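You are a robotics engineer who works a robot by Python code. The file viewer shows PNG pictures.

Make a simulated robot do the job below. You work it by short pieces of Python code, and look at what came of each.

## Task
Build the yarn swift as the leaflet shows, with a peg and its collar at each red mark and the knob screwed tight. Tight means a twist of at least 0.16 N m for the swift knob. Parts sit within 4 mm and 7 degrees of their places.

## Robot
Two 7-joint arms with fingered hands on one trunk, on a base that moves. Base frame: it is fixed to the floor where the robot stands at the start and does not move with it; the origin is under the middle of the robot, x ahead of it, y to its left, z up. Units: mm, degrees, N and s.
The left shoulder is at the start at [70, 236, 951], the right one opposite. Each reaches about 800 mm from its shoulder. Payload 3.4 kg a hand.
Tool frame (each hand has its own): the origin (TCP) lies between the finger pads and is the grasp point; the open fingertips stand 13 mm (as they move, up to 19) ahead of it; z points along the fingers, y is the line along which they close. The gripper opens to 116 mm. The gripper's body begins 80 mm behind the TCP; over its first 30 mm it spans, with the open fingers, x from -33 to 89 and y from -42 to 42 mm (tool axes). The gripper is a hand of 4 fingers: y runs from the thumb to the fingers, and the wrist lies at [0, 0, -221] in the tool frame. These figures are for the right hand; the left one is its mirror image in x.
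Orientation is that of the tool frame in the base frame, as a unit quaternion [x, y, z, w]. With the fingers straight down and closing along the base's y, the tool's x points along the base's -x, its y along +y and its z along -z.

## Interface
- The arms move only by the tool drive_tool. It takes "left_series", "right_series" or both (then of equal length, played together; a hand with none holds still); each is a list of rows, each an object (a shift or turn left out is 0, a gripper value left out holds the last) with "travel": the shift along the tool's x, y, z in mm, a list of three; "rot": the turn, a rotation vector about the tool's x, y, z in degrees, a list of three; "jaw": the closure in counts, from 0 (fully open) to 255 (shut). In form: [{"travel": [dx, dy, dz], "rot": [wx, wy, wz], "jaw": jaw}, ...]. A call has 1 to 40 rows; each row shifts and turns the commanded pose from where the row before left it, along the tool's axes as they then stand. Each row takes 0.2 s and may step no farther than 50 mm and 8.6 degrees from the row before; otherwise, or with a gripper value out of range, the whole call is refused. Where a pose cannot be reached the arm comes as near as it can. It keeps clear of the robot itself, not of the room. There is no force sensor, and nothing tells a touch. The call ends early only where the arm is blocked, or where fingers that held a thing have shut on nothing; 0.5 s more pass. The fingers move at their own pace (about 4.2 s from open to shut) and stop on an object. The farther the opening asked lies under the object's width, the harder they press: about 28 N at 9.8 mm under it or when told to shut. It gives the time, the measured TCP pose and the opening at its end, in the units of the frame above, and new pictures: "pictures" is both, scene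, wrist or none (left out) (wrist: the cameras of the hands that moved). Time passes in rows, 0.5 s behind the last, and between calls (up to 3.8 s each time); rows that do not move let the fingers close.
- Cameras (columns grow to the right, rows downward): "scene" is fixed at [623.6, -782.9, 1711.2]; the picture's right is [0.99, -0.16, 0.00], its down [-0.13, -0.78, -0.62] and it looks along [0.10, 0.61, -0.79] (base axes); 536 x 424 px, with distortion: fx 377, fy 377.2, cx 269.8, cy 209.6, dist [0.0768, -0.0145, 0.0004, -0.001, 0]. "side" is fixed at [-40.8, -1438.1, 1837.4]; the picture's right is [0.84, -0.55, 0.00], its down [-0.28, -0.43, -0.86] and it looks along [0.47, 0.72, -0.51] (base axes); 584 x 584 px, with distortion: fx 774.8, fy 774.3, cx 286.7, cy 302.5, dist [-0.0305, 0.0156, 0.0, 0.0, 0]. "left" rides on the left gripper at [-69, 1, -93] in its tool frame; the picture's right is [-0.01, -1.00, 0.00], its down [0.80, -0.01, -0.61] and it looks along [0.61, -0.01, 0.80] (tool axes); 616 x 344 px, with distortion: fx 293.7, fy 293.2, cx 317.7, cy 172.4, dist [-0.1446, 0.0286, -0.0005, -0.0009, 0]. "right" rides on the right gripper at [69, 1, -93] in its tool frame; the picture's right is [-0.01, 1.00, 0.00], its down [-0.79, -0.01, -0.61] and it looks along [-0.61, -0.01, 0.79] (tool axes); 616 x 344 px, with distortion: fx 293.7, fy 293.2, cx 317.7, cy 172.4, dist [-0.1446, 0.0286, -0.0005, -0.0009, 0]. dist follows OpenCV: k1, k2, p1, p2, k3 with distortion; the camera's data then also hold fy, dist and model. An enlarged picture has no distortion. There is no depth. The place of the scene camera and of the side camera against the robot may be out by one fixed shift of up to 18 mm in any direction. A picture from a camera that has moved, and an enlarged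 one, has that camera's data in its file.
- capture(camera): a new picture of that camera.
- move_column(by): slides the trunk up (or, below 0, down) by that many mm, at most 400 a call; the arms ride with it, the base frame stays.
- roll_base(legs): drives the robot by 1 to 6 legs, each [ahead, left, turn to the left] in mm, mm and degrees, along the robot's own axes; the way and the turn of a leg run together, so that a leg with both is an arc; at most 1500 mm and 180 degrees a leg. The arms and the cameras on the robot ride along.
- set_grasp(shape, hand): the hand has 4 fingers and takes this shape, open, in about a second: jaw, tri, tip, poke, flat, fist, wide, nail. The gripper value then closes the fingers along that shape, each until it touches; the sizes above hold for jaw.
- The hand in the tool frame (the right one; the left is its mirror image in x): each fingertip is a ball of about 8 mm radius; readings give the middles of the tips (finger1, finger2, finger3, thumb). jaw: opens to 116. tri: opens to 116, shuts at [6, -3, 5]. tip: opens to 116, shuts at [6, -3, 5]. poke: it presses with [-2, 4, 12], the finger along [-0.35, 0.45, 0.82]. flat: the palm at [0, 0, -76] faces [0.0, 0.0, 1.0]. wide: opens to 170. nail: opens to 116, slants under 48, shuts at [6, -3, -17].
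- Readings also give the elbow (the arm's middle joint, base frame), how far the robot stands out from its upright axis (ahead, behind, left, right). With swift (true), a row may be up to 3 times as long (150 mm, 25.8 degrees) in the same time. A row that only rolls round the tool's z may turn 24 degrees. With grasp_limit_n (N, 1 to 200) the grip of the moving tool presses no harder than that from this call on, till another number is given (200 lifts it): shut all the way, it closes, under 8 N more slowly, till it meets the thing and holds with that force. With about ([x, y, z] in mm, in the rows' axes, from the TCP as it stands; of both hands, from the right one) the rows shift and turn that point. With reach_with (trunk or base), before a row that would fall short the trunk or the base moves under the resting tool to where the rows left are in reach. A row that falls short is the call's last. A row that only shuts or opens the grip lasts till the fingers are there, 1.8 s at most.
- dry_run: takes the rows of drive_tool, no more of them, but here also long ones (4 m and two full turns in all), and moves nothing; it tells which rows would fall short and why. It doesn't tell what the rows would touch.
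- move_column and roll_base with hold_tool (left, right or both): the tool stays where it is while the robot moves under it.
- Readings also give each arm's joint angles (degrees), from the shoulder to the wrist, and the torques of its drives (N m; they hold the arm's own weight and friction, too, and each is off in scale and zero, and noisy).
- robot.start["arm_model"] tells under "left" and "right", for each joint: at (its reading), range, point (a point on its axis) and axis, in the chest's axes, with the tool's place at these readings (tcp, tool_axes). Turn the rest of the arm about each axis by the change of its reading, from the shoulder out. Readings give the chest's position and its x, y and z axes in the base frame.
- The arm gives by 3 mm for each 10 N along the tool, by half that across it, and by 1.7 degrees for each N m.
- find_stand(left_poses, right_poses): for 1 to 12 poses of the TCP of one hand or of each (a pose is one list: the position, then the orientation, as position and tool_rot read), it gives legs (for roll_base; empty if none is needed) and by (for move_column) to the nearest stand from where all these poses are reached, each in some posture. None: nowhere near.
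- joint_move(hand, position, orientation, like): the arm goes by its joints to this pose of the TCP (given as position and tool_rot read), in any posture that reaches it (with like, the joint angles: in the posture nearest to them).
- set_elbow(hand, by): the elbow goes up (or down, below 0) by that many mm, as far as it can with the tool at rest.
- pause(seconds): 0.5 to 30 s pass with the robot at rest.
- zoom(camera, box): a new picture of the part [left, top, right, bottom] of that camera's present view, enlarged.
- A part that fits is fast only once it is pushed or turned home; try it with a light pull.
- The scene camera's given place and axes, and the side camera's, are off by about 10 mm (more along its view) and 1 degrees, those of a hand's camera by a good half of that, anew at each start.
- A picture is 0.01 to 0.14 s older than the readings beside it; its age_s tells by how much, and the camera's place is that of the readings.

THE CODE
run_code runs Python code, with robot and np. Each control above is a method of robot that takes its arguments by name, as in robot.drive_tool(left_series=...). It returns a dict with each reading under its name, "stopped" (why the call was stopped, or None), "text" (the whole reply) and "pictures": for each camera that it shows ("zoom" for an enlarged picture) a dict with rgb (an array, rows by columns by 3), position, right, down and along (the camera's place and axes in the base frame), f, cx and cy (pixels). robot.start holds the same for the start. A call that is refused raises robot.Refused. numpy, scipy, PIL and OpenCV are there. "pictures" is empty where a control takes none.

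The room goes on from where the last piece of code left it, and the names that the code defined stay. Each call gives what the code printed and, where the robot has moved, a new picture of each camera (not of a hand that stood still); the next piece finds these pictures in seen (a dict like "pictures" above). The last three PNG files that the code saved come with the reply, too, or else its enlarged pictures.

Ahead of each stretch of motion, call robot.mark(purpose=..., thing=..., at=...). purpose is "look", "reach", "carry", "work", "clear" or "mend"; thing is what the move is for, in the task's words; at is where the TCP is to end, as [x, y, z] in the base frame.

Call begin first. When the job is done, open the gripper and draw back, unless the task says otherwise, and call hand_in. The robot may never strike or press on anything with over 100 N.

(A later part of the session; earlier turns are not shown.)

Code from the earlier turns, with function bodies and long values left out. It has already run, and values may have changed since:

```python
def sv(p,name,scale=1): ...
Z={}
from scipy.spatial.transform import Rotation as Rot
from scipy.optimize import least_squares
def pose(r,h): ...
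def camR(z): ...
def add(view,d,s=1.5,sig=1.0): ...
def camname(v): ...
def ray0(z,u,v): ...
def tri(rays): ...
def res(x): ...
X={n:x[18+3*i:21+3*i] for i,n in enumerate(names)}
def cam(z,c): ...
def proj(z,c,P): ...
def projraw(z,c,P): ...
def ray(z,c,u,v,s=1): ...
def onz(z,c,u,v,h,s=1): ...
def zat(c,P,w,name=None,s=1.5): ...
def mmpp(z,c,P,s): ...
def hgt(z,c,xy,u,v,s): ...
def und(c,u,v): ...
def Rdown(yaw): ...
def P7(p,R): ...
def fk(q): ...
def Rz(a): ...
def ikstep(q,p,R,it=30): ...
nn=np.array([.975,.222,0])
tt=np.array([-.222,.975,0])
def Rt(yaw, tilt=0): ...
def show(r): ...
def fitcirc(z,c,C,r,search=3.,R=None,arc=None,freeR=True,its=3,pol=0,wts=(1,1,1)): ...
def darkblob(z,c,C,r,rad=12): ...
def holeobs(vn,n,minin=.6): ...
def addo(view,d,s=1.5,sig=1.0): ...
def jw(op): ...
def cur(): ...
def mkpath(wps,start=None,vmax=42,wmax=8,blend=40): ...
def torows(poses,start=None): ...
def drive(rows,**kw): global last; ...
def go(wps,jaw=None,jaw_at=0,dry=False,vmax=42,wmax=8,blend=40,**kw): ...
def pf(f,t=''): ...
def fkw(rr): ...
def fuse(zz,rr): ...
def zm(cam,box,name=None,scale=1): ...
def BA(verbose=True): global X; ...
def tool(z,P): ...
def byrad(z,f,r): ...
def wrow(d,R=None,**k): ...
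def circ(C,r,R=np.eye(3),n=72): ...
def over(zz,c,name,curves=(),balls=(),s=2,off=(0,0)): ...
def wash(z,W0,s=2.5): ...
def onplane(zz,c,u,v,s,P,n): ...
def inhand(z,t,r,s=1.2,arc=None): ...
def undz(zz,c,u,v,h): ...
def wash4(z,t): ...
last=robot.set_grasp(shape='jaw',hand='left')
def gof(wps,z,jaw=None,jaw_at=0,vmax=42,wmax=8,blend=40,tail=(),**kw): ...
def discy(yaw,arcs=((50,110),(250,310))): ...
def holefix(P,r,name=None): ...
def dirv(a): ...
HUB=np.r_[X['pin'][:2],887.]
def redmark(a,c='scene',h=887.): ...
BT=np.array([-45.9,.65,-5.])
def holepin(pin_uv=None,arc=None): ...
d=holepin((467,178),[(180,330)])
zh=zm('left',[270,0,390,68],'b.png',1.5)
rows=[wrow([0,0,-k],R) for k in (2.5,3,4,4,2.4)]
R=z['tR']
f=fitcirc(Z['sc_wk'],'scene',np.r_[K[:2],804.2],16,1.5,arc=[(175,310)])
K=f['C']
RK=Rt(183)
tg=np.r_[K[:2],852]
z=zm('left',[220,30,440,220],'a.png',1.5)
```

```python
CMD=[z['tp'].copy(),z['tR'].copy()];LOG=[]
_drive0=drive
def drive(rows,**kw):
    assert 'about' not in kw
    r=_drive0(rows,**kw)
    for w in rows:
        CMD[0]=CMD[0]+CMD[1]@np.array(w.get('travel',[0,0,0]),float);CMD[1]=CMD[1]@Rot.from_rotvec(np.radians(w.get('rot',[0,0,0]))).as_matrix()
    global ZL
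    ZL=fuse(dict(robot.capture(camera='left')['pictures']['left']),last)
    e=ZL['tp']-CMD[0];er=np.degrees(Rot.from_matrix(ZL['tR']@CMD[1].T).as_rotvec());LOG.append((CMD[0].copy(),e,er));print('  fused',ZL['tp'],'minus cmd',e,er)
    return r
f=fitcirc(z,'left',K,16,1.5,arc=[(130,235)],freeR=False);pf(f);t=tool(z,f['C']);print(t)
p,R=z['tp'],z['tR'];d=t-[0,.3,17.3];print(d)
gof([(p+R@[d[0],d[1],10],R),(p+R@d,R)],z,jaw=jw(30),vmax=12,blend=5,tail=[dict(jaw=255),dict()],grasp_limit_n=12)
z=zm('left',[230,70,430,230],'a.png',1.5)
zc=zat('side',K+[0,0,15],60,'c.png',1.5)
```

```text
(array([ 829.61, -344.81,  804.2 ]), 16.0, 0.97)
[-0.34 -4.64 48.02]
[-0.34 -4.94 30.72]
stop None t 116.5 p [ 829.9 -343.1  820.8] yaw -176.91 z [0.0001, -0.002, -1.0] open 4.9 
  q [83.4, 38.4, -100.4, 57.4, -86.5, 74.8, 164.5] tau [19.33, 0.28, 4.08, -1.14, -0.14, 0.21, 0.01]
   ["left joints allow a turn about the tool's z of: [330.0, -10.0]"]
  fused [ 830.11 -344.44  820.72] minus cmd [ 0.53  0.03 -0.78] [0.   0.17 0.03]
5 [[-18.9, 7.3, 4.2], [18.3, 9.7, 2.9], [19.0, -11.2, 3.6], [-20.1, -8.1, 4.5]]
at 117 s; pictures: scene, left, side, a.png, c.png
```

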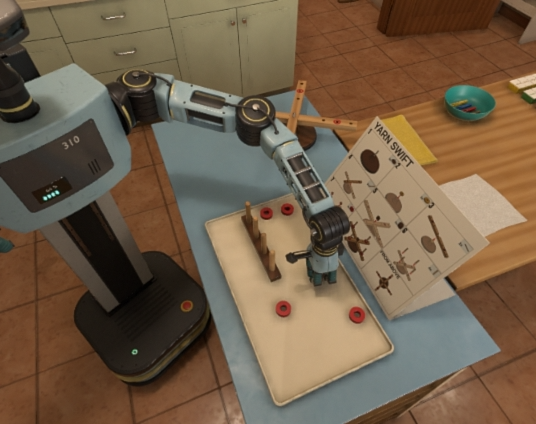

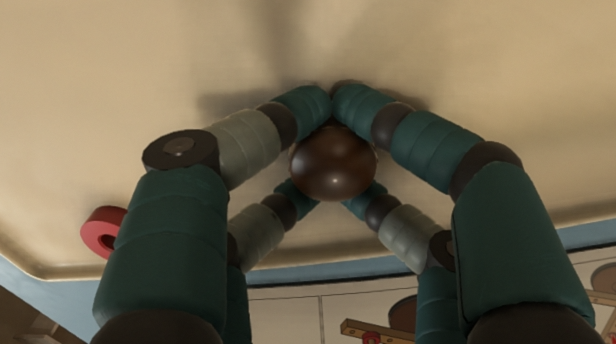

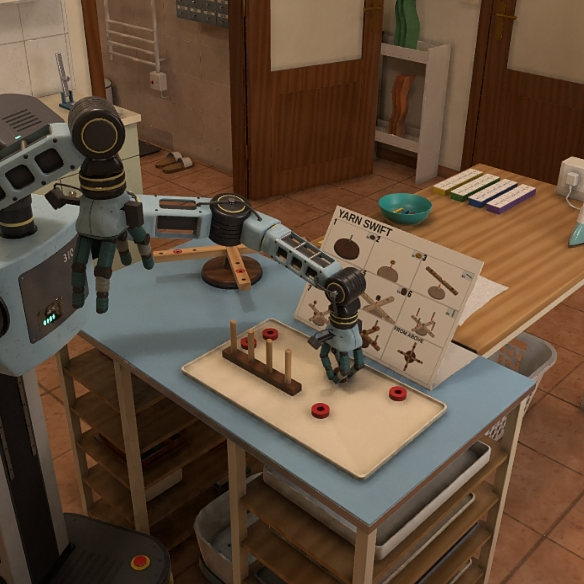

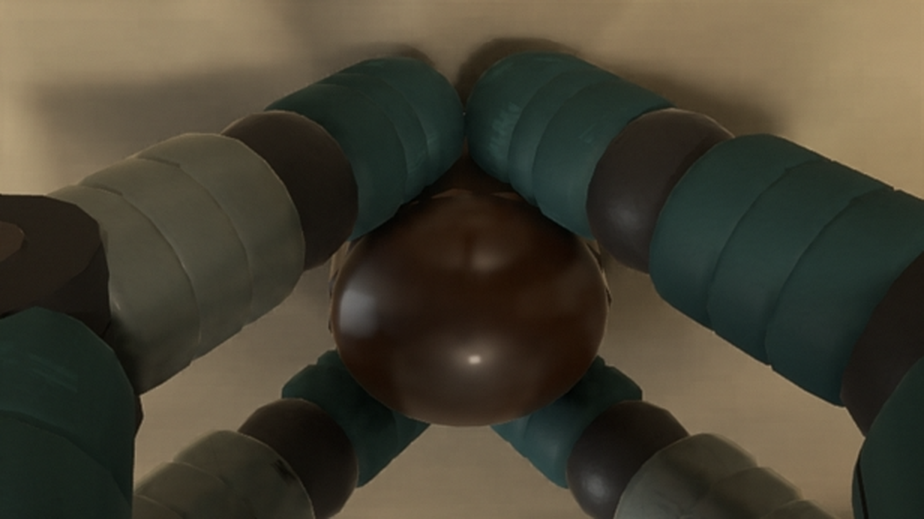

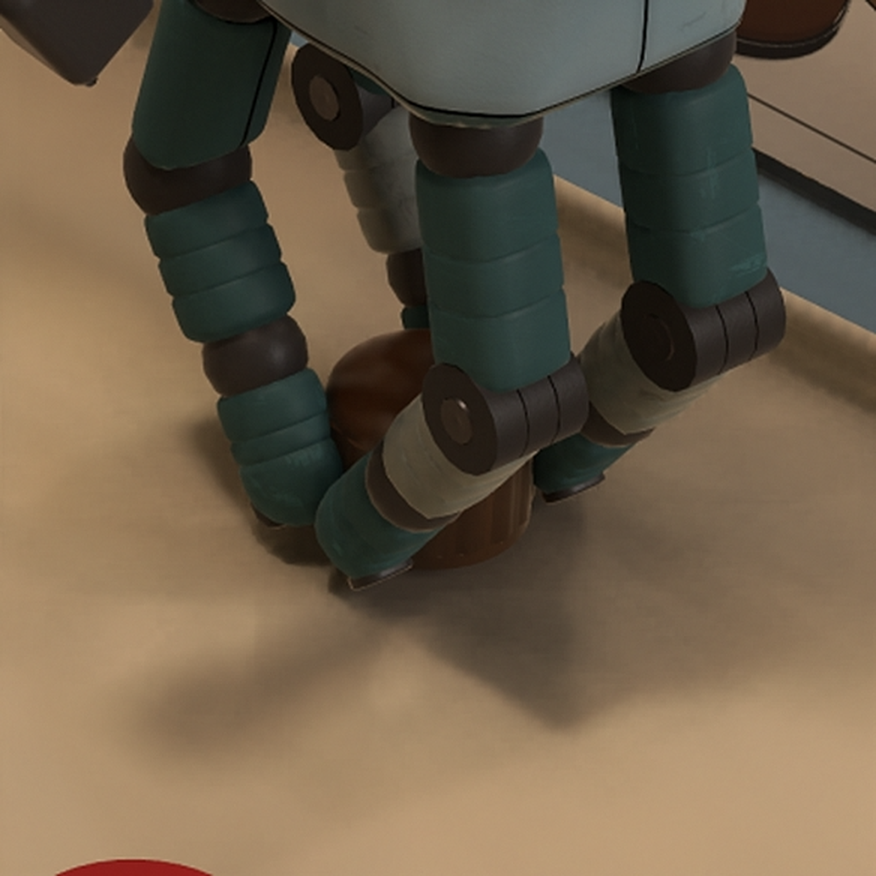

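```python
R=z['tR']
robot.mark(purpose='carry',thing='swift knob',at=[873.,217.,915.])
drive([wrow([0,0,d],R) for d in (5,9,8)])
z=zm('left',[230,70,430,230],'a.png',1.5)
def knobhand(z,t0=(0.3,-.6,-4)):
    C=z['tp']+z['tR']@np.array(t0,float)
    f=fitcirc(z,'left',C,15.8,1.5,R=z['tR'],arc=[(-60,60)],freeR=False);t=tool(z,f['C']);print('knob shoulder in tool',t,f['inl']);return t
kt=knobhand(z)
Kb=z['tp']+z['tR']@[.3,-.6,16.5]
zs=zat('side',Kb+[0,0,15],60);zc=zat('scene',Kb+[0,0,15],55)
cv=[circ(Kb,16),circ(Kb+[0,0,20.5],16)]
over(z,'left','a.png',cv,s=1.5);over(zs,'side','b.png',cv,s=1.5);over(zc,'scene','c.png',cv,s=1.5)
```

```text
stop None t 117.6 p [ 830.8 -341.   842.5] yaw -176.91 z [0.0001, -0.002, -1.0] open 5.5 
  q [85.7, 40.0, -99.9, 59.9, -86.4, 77.1, 165.3] tau [19.83, -0.01, 4.53, -0.97, -0.04, 0.31, -0.01]
   ["left joints allow a turn about the tool's z of: [330.0, 0.0]"]
  fused [ 830.87 -341.97  841.92] minus cmd [ 1.36  2.5  -1.58] [0.03 0.1  0.03]
knob shoulder in tool [ 1.48  0.79 -4.  ] 0.65
at 118 s; pictures: scene, left, side, a.png, b.png, c.png
```

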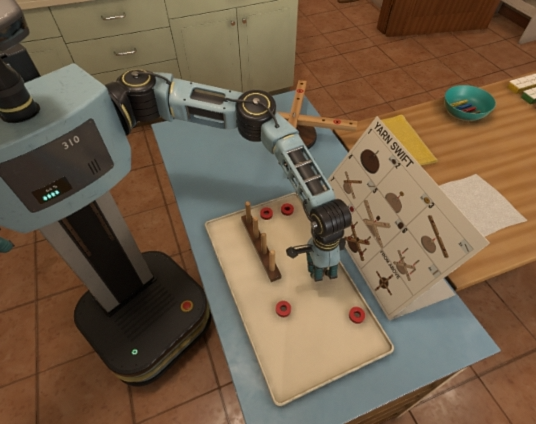

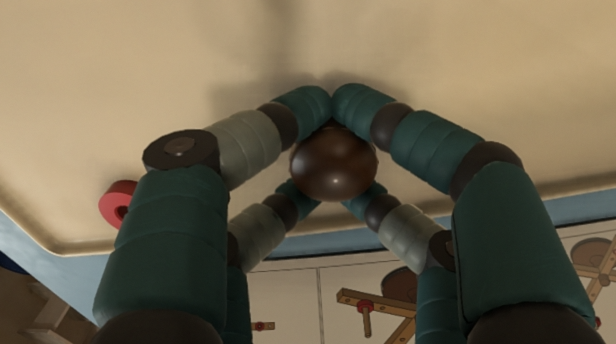

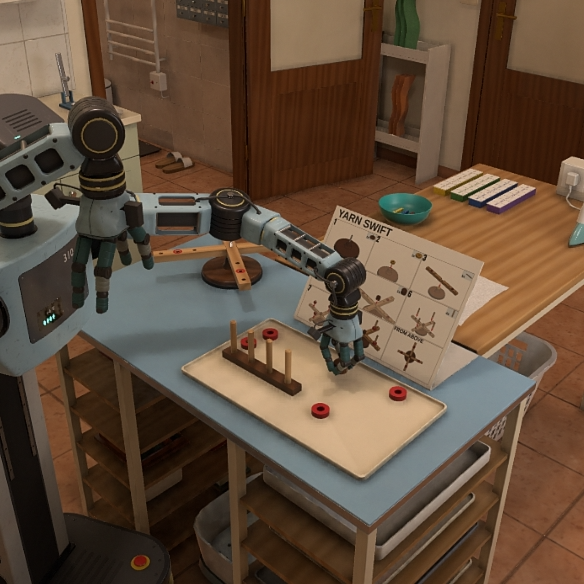

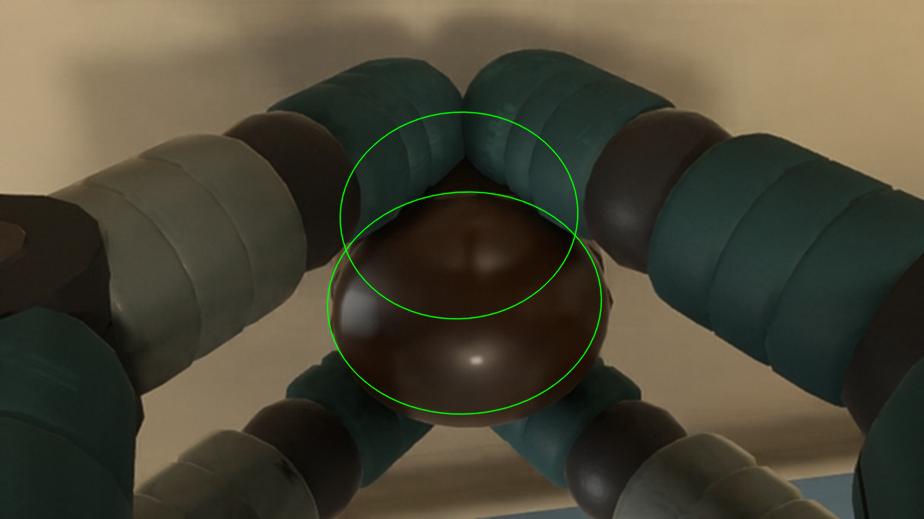

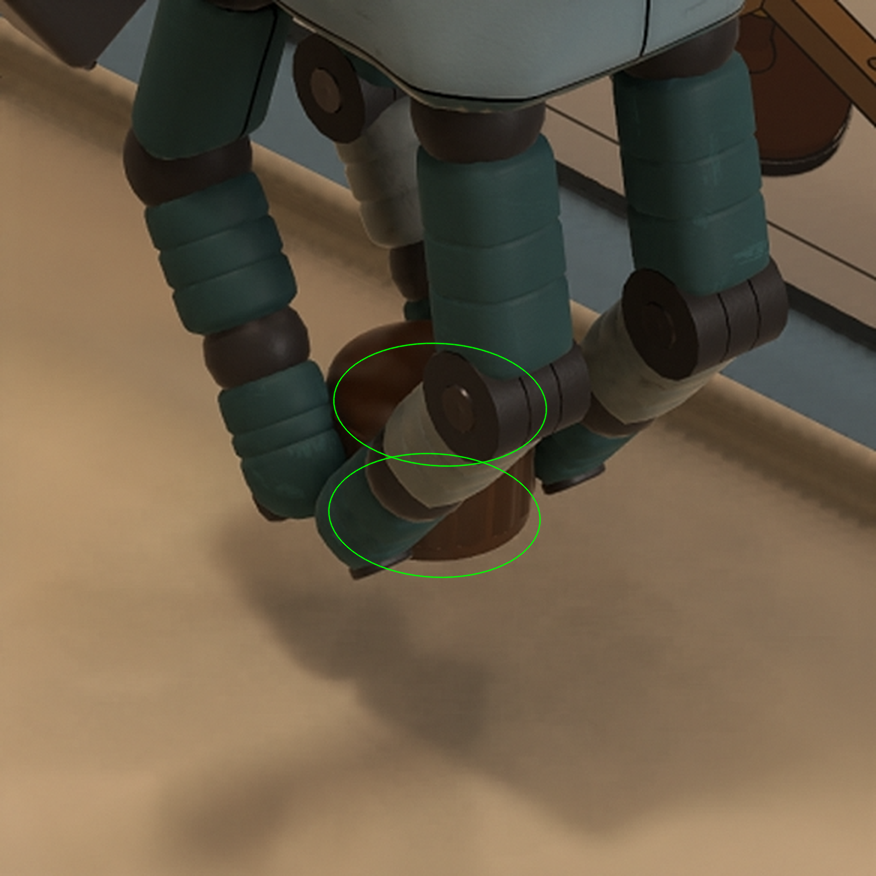

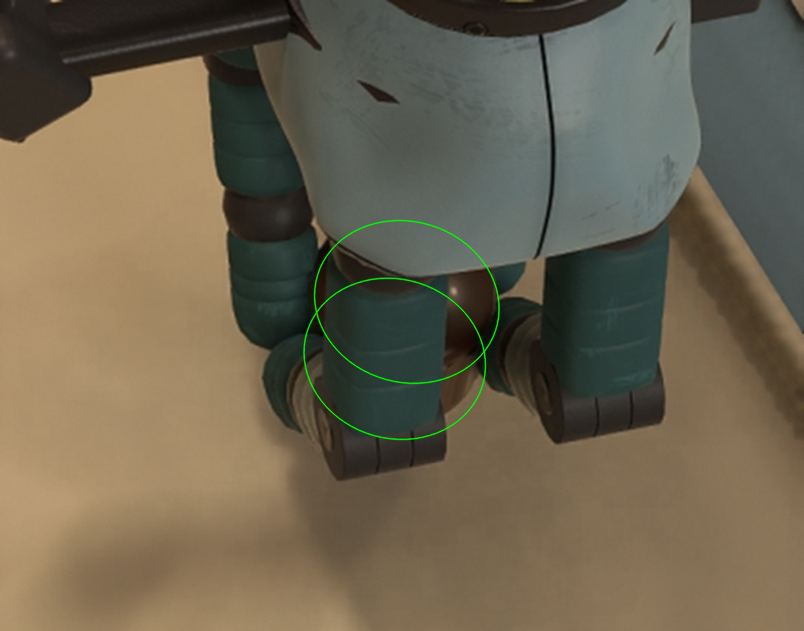

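```python
def goc(wps,jaw=None,jaw_at=0,vmax=42,wmax=8,blend=40,tail=(),**kw):
    st=(CMD[0].copy(),CMD[1].copy());rows=torows(mkpath(wps,start=st,vmax=vmax,wmax=wmax,blend=blend),start=st)
    if jaw is not None: rows[min(jaw_at,len(rows)-1)]['jaw']=jaw
    txt=robot.dry_run(left_series=rows)['text']
    if not txt.startswith('every row is in reach'): raise RuntimeError(txt)
    drive(rows+list(tail),**kw);print(len(rows),last['left_fingertips'])
def crow(d,**k): return wrow(d,CMD[1],**k)
CMD[0]+=np.array([.6,1.5,-.6])
KT=np.array([.3,-1.3,15.5]);R2=Rt(238);tg=X['pin']+[0,0,4]-R2@KT
goc([(CMD[0]+[-15,30,75],Rt(186)),(790*nn-230*tt+[0,0,940],Rt(208)),(tg+[0,0,22],R2),(tg+[0,0,4],R2)],vmax=34,blend=40,tail=[dict(travel=[0,0,2.5]),dict(travel=[0,0,1.5])])
z=zm('left',[130,0,530,300],'a.png',1.5)
zs=zat('side',X['pin']+[0,0,10],60,'b.png',1.5);zc=zat('scene',X['pin']+[0,0,10],55,'c.png',1.5);print(tg)
```

```text
Traceback (most recent call last):
  File "code71", line 11, in <module>
    goc([(CMD[0]+[-15,30,75],Rt(186)),(790*nn-230*tt+[0,0,940],Rt(208)),(tg+[0,0,22],R2),(tg+[0,0,4],R2)],vmax=34,blend=40,tail=[dict(travel=[0,0,2.5]),dict(travel=[0,0,1.5])])
    ~~~^^^^^^^^^^^^^^^^^^^^^^^^^^^^^^^^^^^^^^^^^^^^^^^^^^^^^^^^^^^^^^^^^^^^^^^^^^^^^^^^^^^^^^^^^^^^^^^^^^^^^^^^^^^^^^^^^^^^^^^^^^^^^^^^^^^^^^^^^^^^^^^^^^^^^^^^^^^^^^^^^^^^^^^^^
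  File "code71", line 6, in goc
    if not txt.startswith('every row is in reach'): raise RuntimeError(txt)
                                                    ^^^^^^^^^^^^^^^^^^^^^^^
RuntimeError: left hand would fall short: row 6, 7, 8, 10 (row 6: joint 6, 7 at its end (1 is at the shoulder); short by 10.0 mm and 1.0 degrees; another posture of the arm reaches the last pose; with reach_with the robot looks for a place from which the rows are in reach)
left fingertips at the last pose, as now bent (base frame): [[871.0, 198.0, 921.0], [892.0, 230.0, 921.0], [877.0, 240.0, 921.0], [858.0, 206.0, 922.0]]
at 118 s; pictures: scene, side
```

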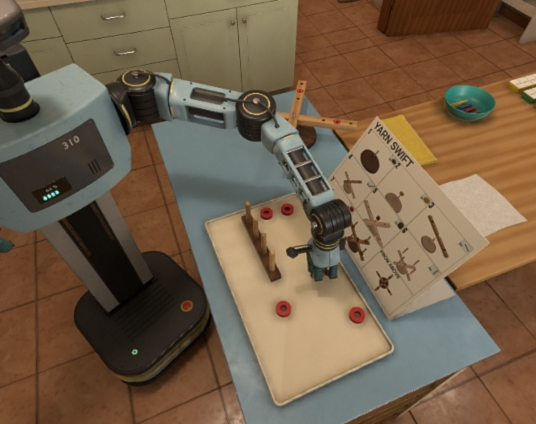

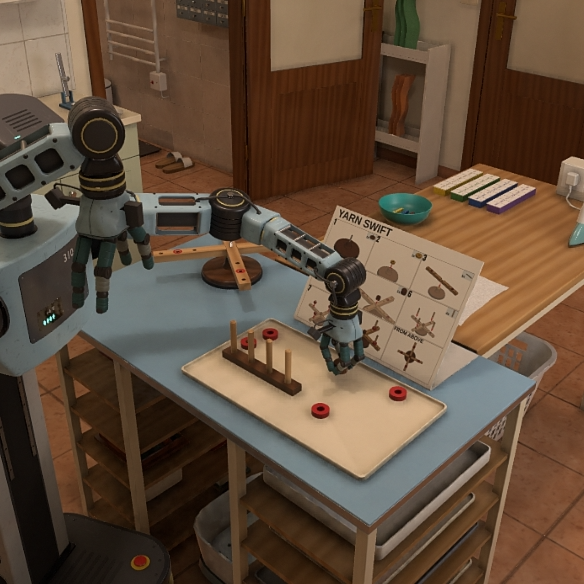

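```python
goc([(CMD[0]+[-15,30,75],Rt(181)),(790*nn-230*tt+[0,0,940],Rt(186)),(tg+[0,0,22],R2),(tg+[0,0,4],R2)],vmax=34,blend=40,tail=[dict(travel=[0,0,2.5]),dict(travel=[0,0,1.5])])
z=zm('left',[130,0,530,300],'a.png',1.5)
zs=zat('side',X['pin']+[0,0,10],60,'b.png',1.5);zc=zat('scene',X['pin']+[0,0,10],55,'c.png',1.5);print(tg)
```

```text
stop None t 122.5 p [875.2 217.6 922.1] yaw -121.85 z [-0.0054, 0.0016, -1.0] open 3.9 
  q [102.5, 122.1, -95.4, 84.0, -97.3, 94.7, 162.4] tau [-2.02, -1.79, 5.2, -0.12, -0.16, 0.15, 0.0]
   ["left joints allow a turn about the tool's z of: [330.0, -10.0]"]
  fused [875.32 216.45 921.6 ] minus cmd [ 1.16 -0.34  0.77] [0.1  0.3  0.08]
21 [[-18.8, 6.1, 4.1], [19.0, 7.4, 3.3], [18.8, -10.5, 4.2], [-20.2, -5.8, 3.3]]
[874.16 216.79 920.83]
at 122 s; pictures: scene, left, side, a.png, b.png, c.png
```

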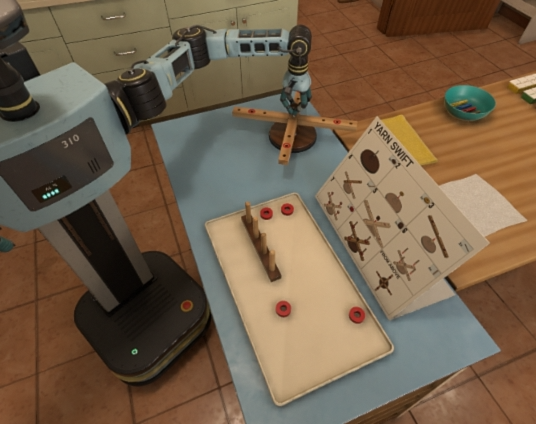

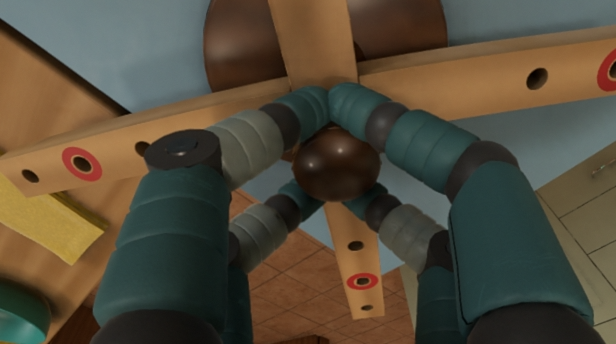

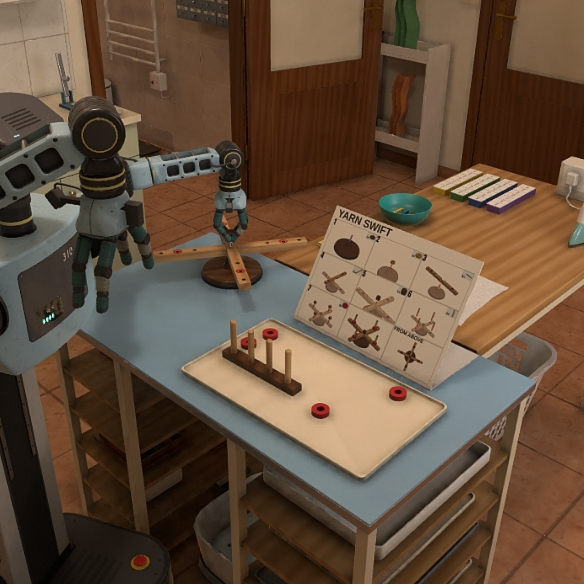

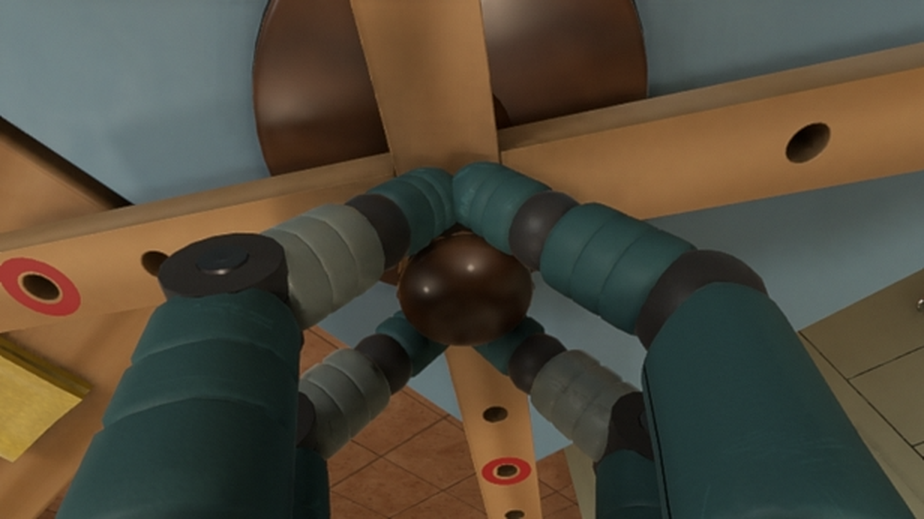

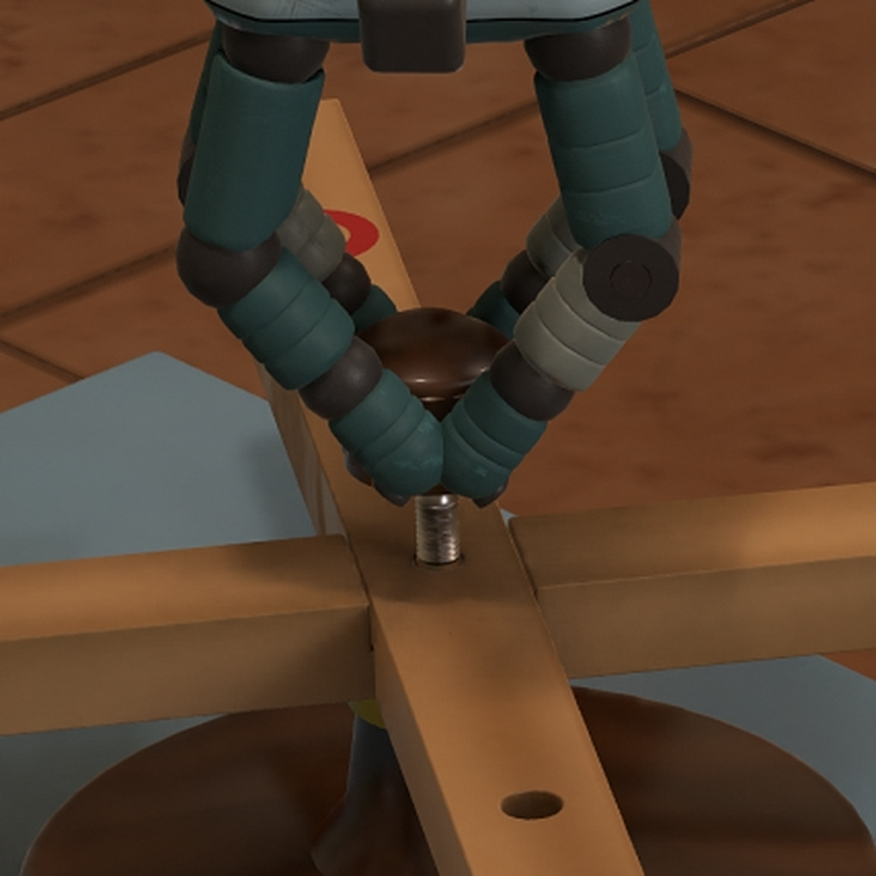

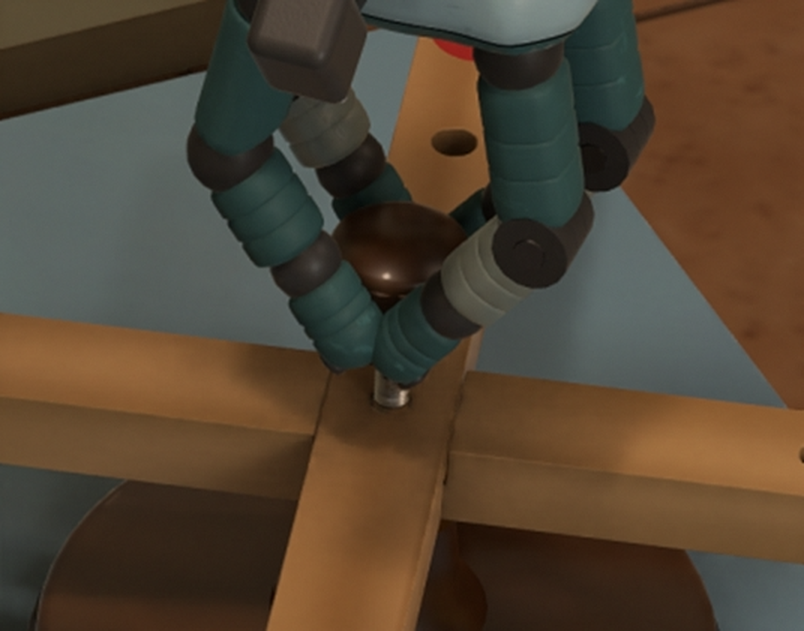

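```python
ANG=-20.37
def hubtool(marks):
    """hub in tool frame from holes seen by the hand camera: marks=(arm index, radius)"""
    obs=[]
    for k,r_ in marks:
        P=HUB+r_*dirv(ANG+90*k);zz=zat('left',P,110)
        f=fitcirc(zz,'left',darkblob(zz,'left',P,5.5,5),12.37 if r_==145 else 5.5,1.,pol=0 if r_==145 else 1);pf(f,str((k,r_)));obs.append((zz,f['uv'],k,r_))
    def rs(x): return np.concatenate([(proj(zz,'left',x[:3]+r_*dirv(x[3]+90*k))[0]-uv)*mmpp(zz,'left',HUB,1) for zz,uv,k,r_ in obs])
    so=least_squares(rs,np.r_[HUB,ANG]);print('hub',so.x,so.fun);return tool(zz,so.x[:3])
th=hubtool([(0,145),(1,100),(1,145),(2,100)]);print(th)
z=zm('left',[260,100,410,220])
def knobcurves(t): 
    Kb=z['tp']+z['tR']@np.array(t,float);return [circ(Kb,15.8),circ(Kb+[0,0,20.5],16.2)]
cv=knobcurves([.3,-2.4,15.5])
over(z,'left','a.png',cv,s=1.5);over(zs,'side','b.png',cv+[circ(X['pin'],2.9)],s=2);over(zc,'scene','c.png',cv+[circ(X['pin'],2.9)],s=2)
print(tool(z,X['pin']))
```

```text
(0, 145) (array([1009.51,  165.83,  887.  ]), 12.42, 1.0)
(1, 100) (array([907.14, 309.53, 887.  ]), 5.48, 0.93)
(1, 145) (array([922.78, 352.7 , 887.  ]), 12.43, 1.0)
(2, 100) (array([778.82, 249.42, 887.  ]), 5.53, 0.96)
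hub [872.96 215.24 887.29 -19.91] [-0.04  0.08  0.01  0.03 -0.04 -0.25  0.05  0.05]
[-2.23 -1.17 34.33]
[ 0.01 -2.35 20.29]
at 122 s; pictures: a.png, b.png, c.png
```

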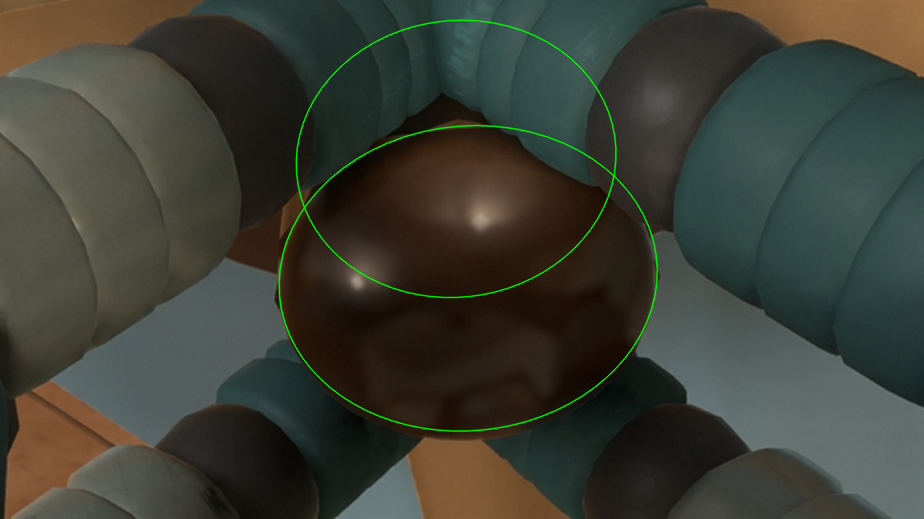

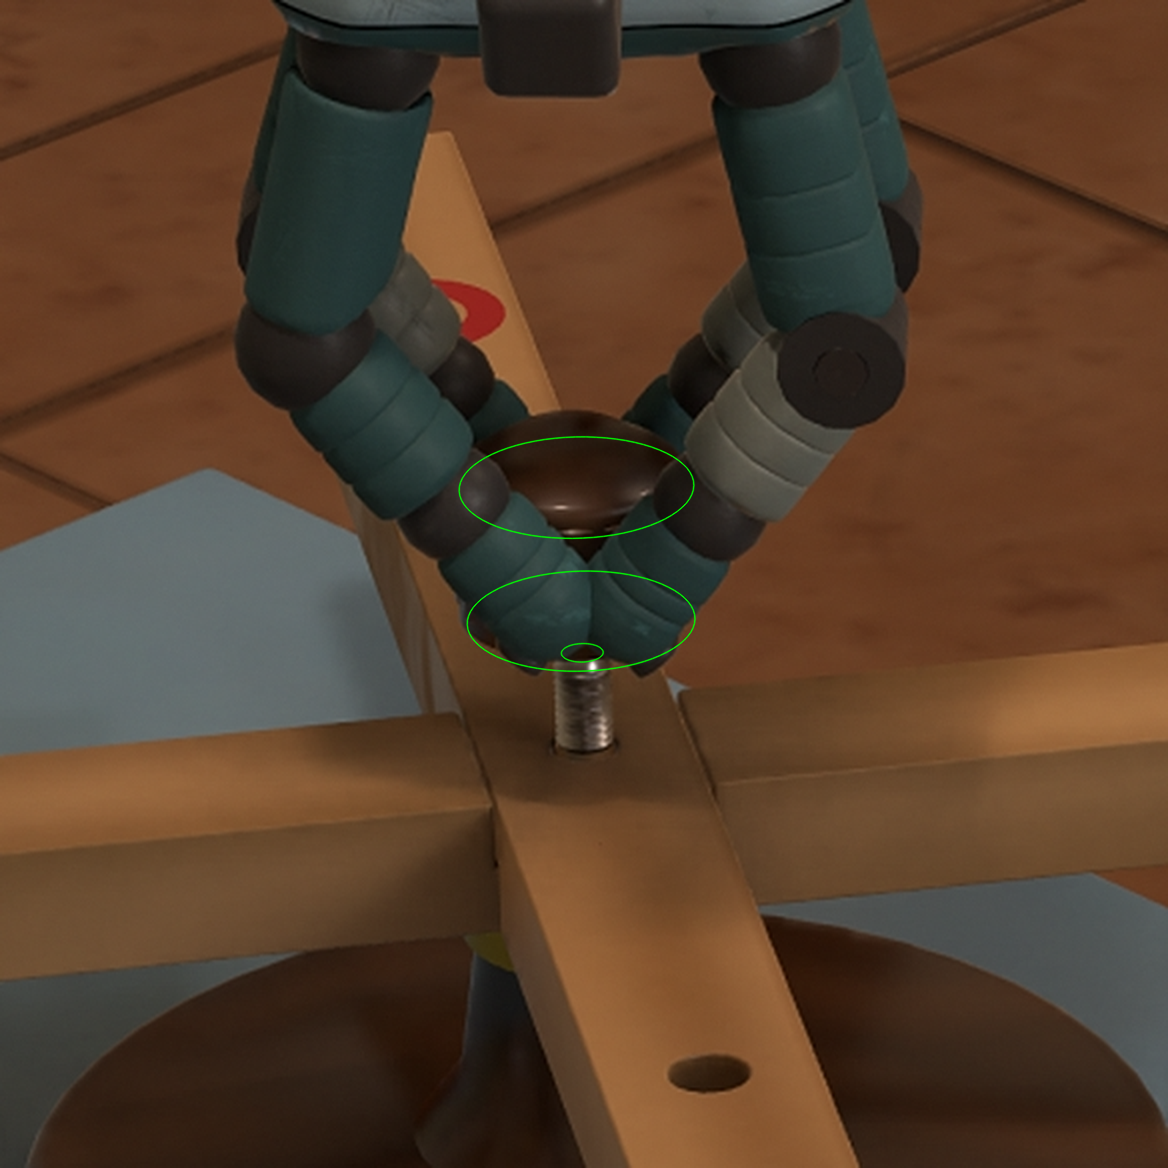

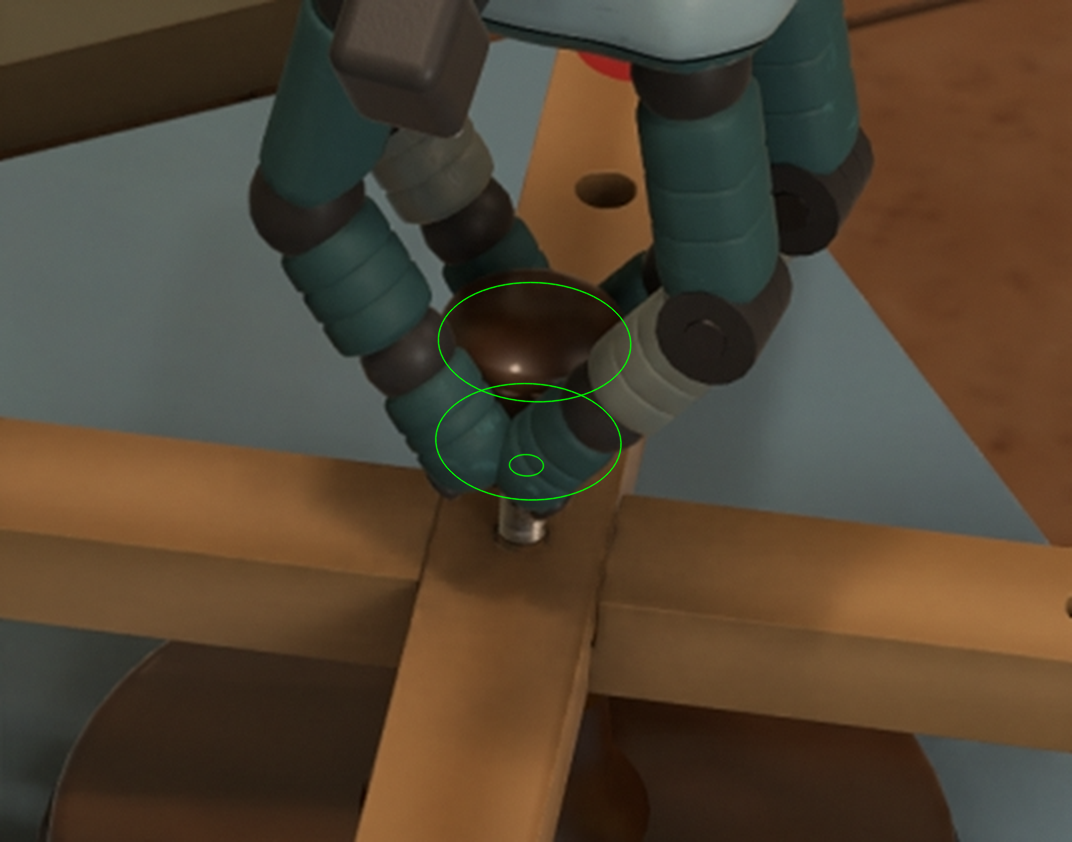

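```python
drive([dict(travel=[-2.2,1.0,.8]),dict(travel=[0,0,1.2]),dict(travel=[0,0,1.0])])
ANG=-19.95
th=hubtool([(0,145),(1,100),(1,145),(2,100)]);print(th)
z=zm('left',[260,100,410,220]);zs=zat('side',X['pin']+[0,0,10],60)
cv=knobcurves([.3,-2.4,15.5]);over(z,'left','a.png',cv,s=1.5)
h=887+th[2]-15.5;over(zs,'side','b.png',[circ(np.r_[HUB[:2],h],15.8),circ(np.r_[HUB[:2],h+20.5],16.2)],s=2);print(h)
```

```text
stop None t 123.3 p [874.1 216.  917.3] yaw -121.85 z [-0.0054, 0.0016, -1.0] open 3.9 
  q [102.5, 122.3, -96.1, 84.6, -97.1, 94.0, 162.9] tau [-1.27, -2.47, 4.92, -0.5, -0.06, 0.14, -0.02]
   ["left joints allow a turn about the tool's z of: [330.0, -10.0]"]
  fused [874.49 215.24 917.19] minus cmd [ 0.65  0.84 -0.64] [0.1  0.35 0.07]
(0, 145) (array([1008.52,  166.92,  887.  ]), 12.33, 1.0)
(1, 100) (array([906.91, 309.8 , 887.  ]), 5.49, 0.9)
(1, 145) (array([922.43, 352.69, 887.  ]), 12.36, 1.0)
(2, 100) (array([779.3 , 250.12, 887.  ]), 5.5, 0.98)
hub [873.01 216.44 886.53 -19.94] [-0.05  0.08  0.04  0.02 -0.04 -0.24  0.04  0.06]
[ 0.3  -1.7  30.67]
902.1715204488507
at 123 s; pictures: scene, left, side, a.png, b.png
```

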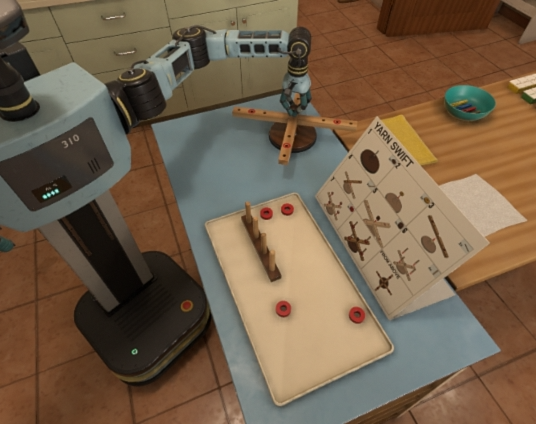

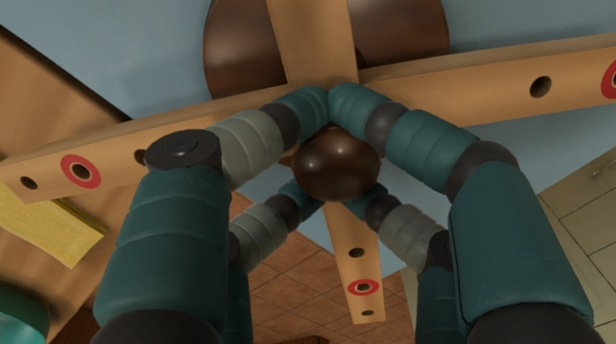

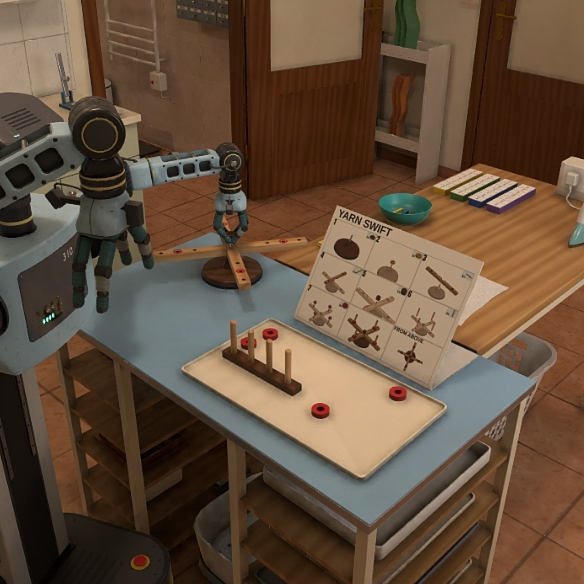

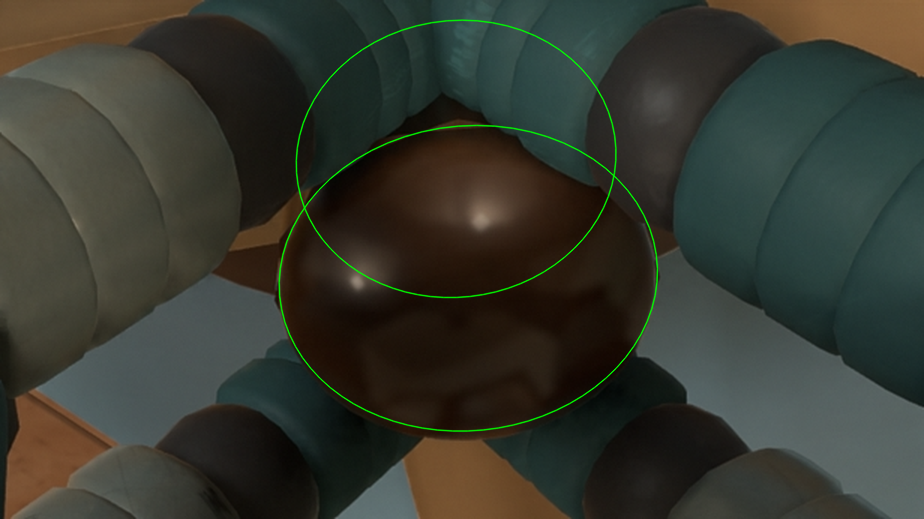

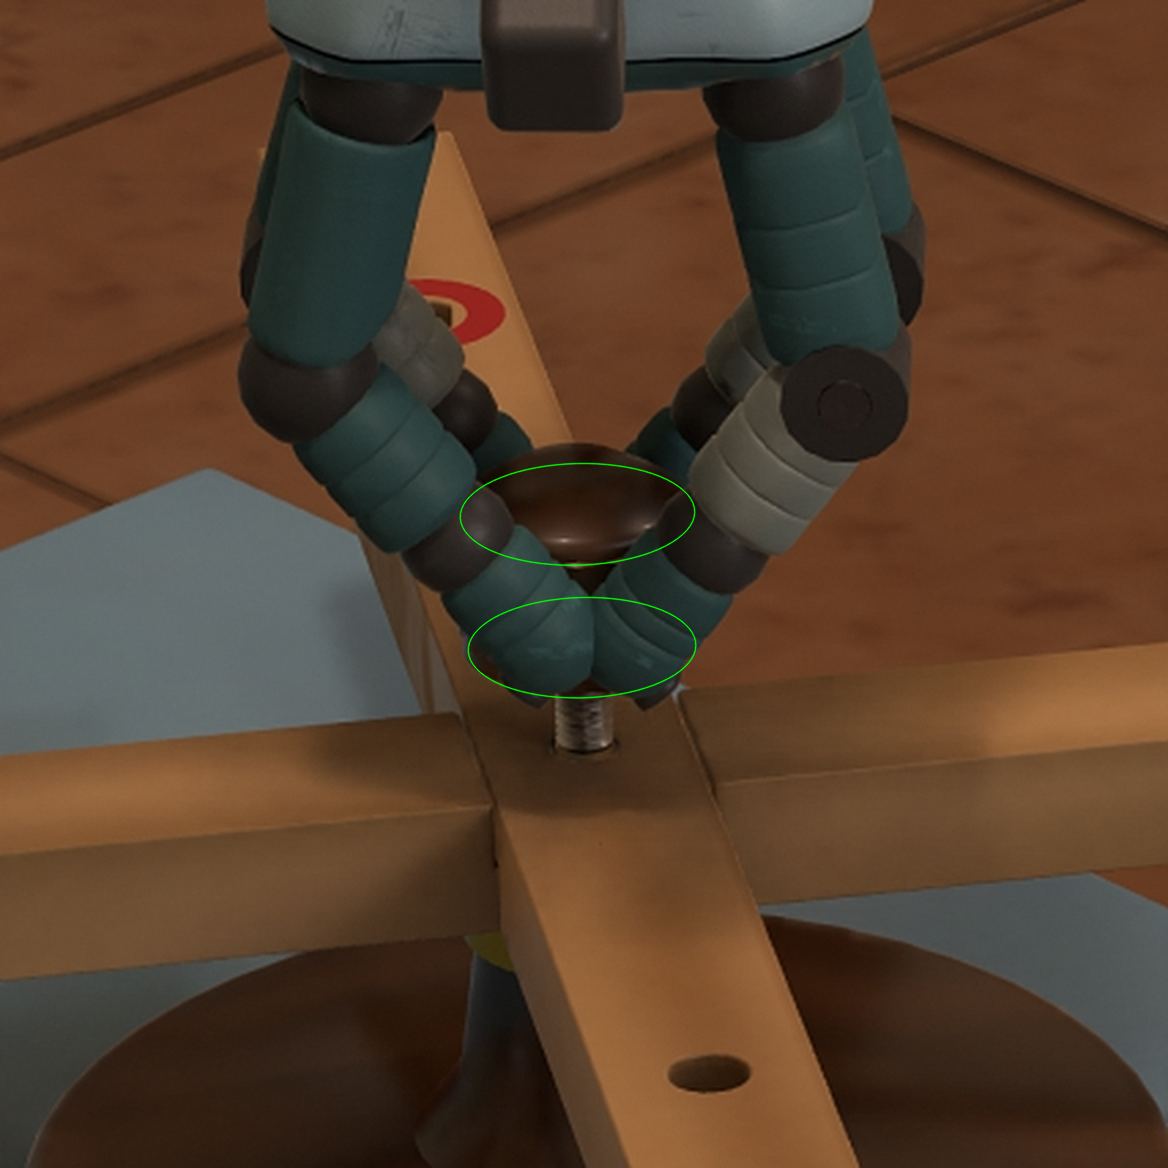

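```python
def knobstate(marks=[(0,145),(1,100),(1,145),(2,100)],kt=(.3,-2.4,15.5)):
    global z
    th=hubtool(marks);print('hub in tool',th)
    z=zm('left',[260,100,410,220]);zs=zat('side',X['pin']+[0,0,10],60)
    over(z,'left','a.png',knobcurves(kt),s=1.5)
    h=887+th[2]-kt[2];over(zs,'side','b.png',[circ(np.r_[HUB[:2],h],15.8),circ(np.r_[HUB[:2],h+20.5],16.2)],s=2);print('knob bottom',h);return th
drive([dict(travel=[0,.4,1.5]),dict(travel=[0,0,2.2]),dict(travel=[0,0,2.3])])
th=knobstate()
```

```text
stop None t 124.3 p [874.3 216.9 910.6] yaw -121.85 z [-0.0054, 0.0016, -1.0] open 3.9 
  q [102.4, 122.3, -97.2, 84.5, -97.0, 92.8, 162.8] tau [-1.76, -1.84, 5.13, -0.29, -0.11, 0.21, 0.04]
   ["left joints allow a turn about the tool's z of: [330.0, -10.0]"]
  fused [875.1  215.94 911.1 ] minus cmd [ 0.92  1.76 -0.74] [0.16 0.27 0.08]
(0, 145) (array([1010.1 ,  167.51,  887.  ]), 12.43, 1.0)
(1, 100) (array([907.66, 311.33, 887.  ]), 5.51, 0.91)
(1, 145) (array([923.39, 354.68, 887.  ]), 12.46, 1.0)
(2, 100) (array([779.33, 251.01, 887.  ]), 5.51, 0.98)
hub [873.51 216.86 887.32 -19.88] [-0.05  0.12 -0.02  0.   -0.04 -0.31  0.07  0.07]
hub in tool [-0.06 -1.71 23.79]
knob bottom 895.2869868175609
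at 124 s; pictures: scene, left, side, a.png, b.png
```

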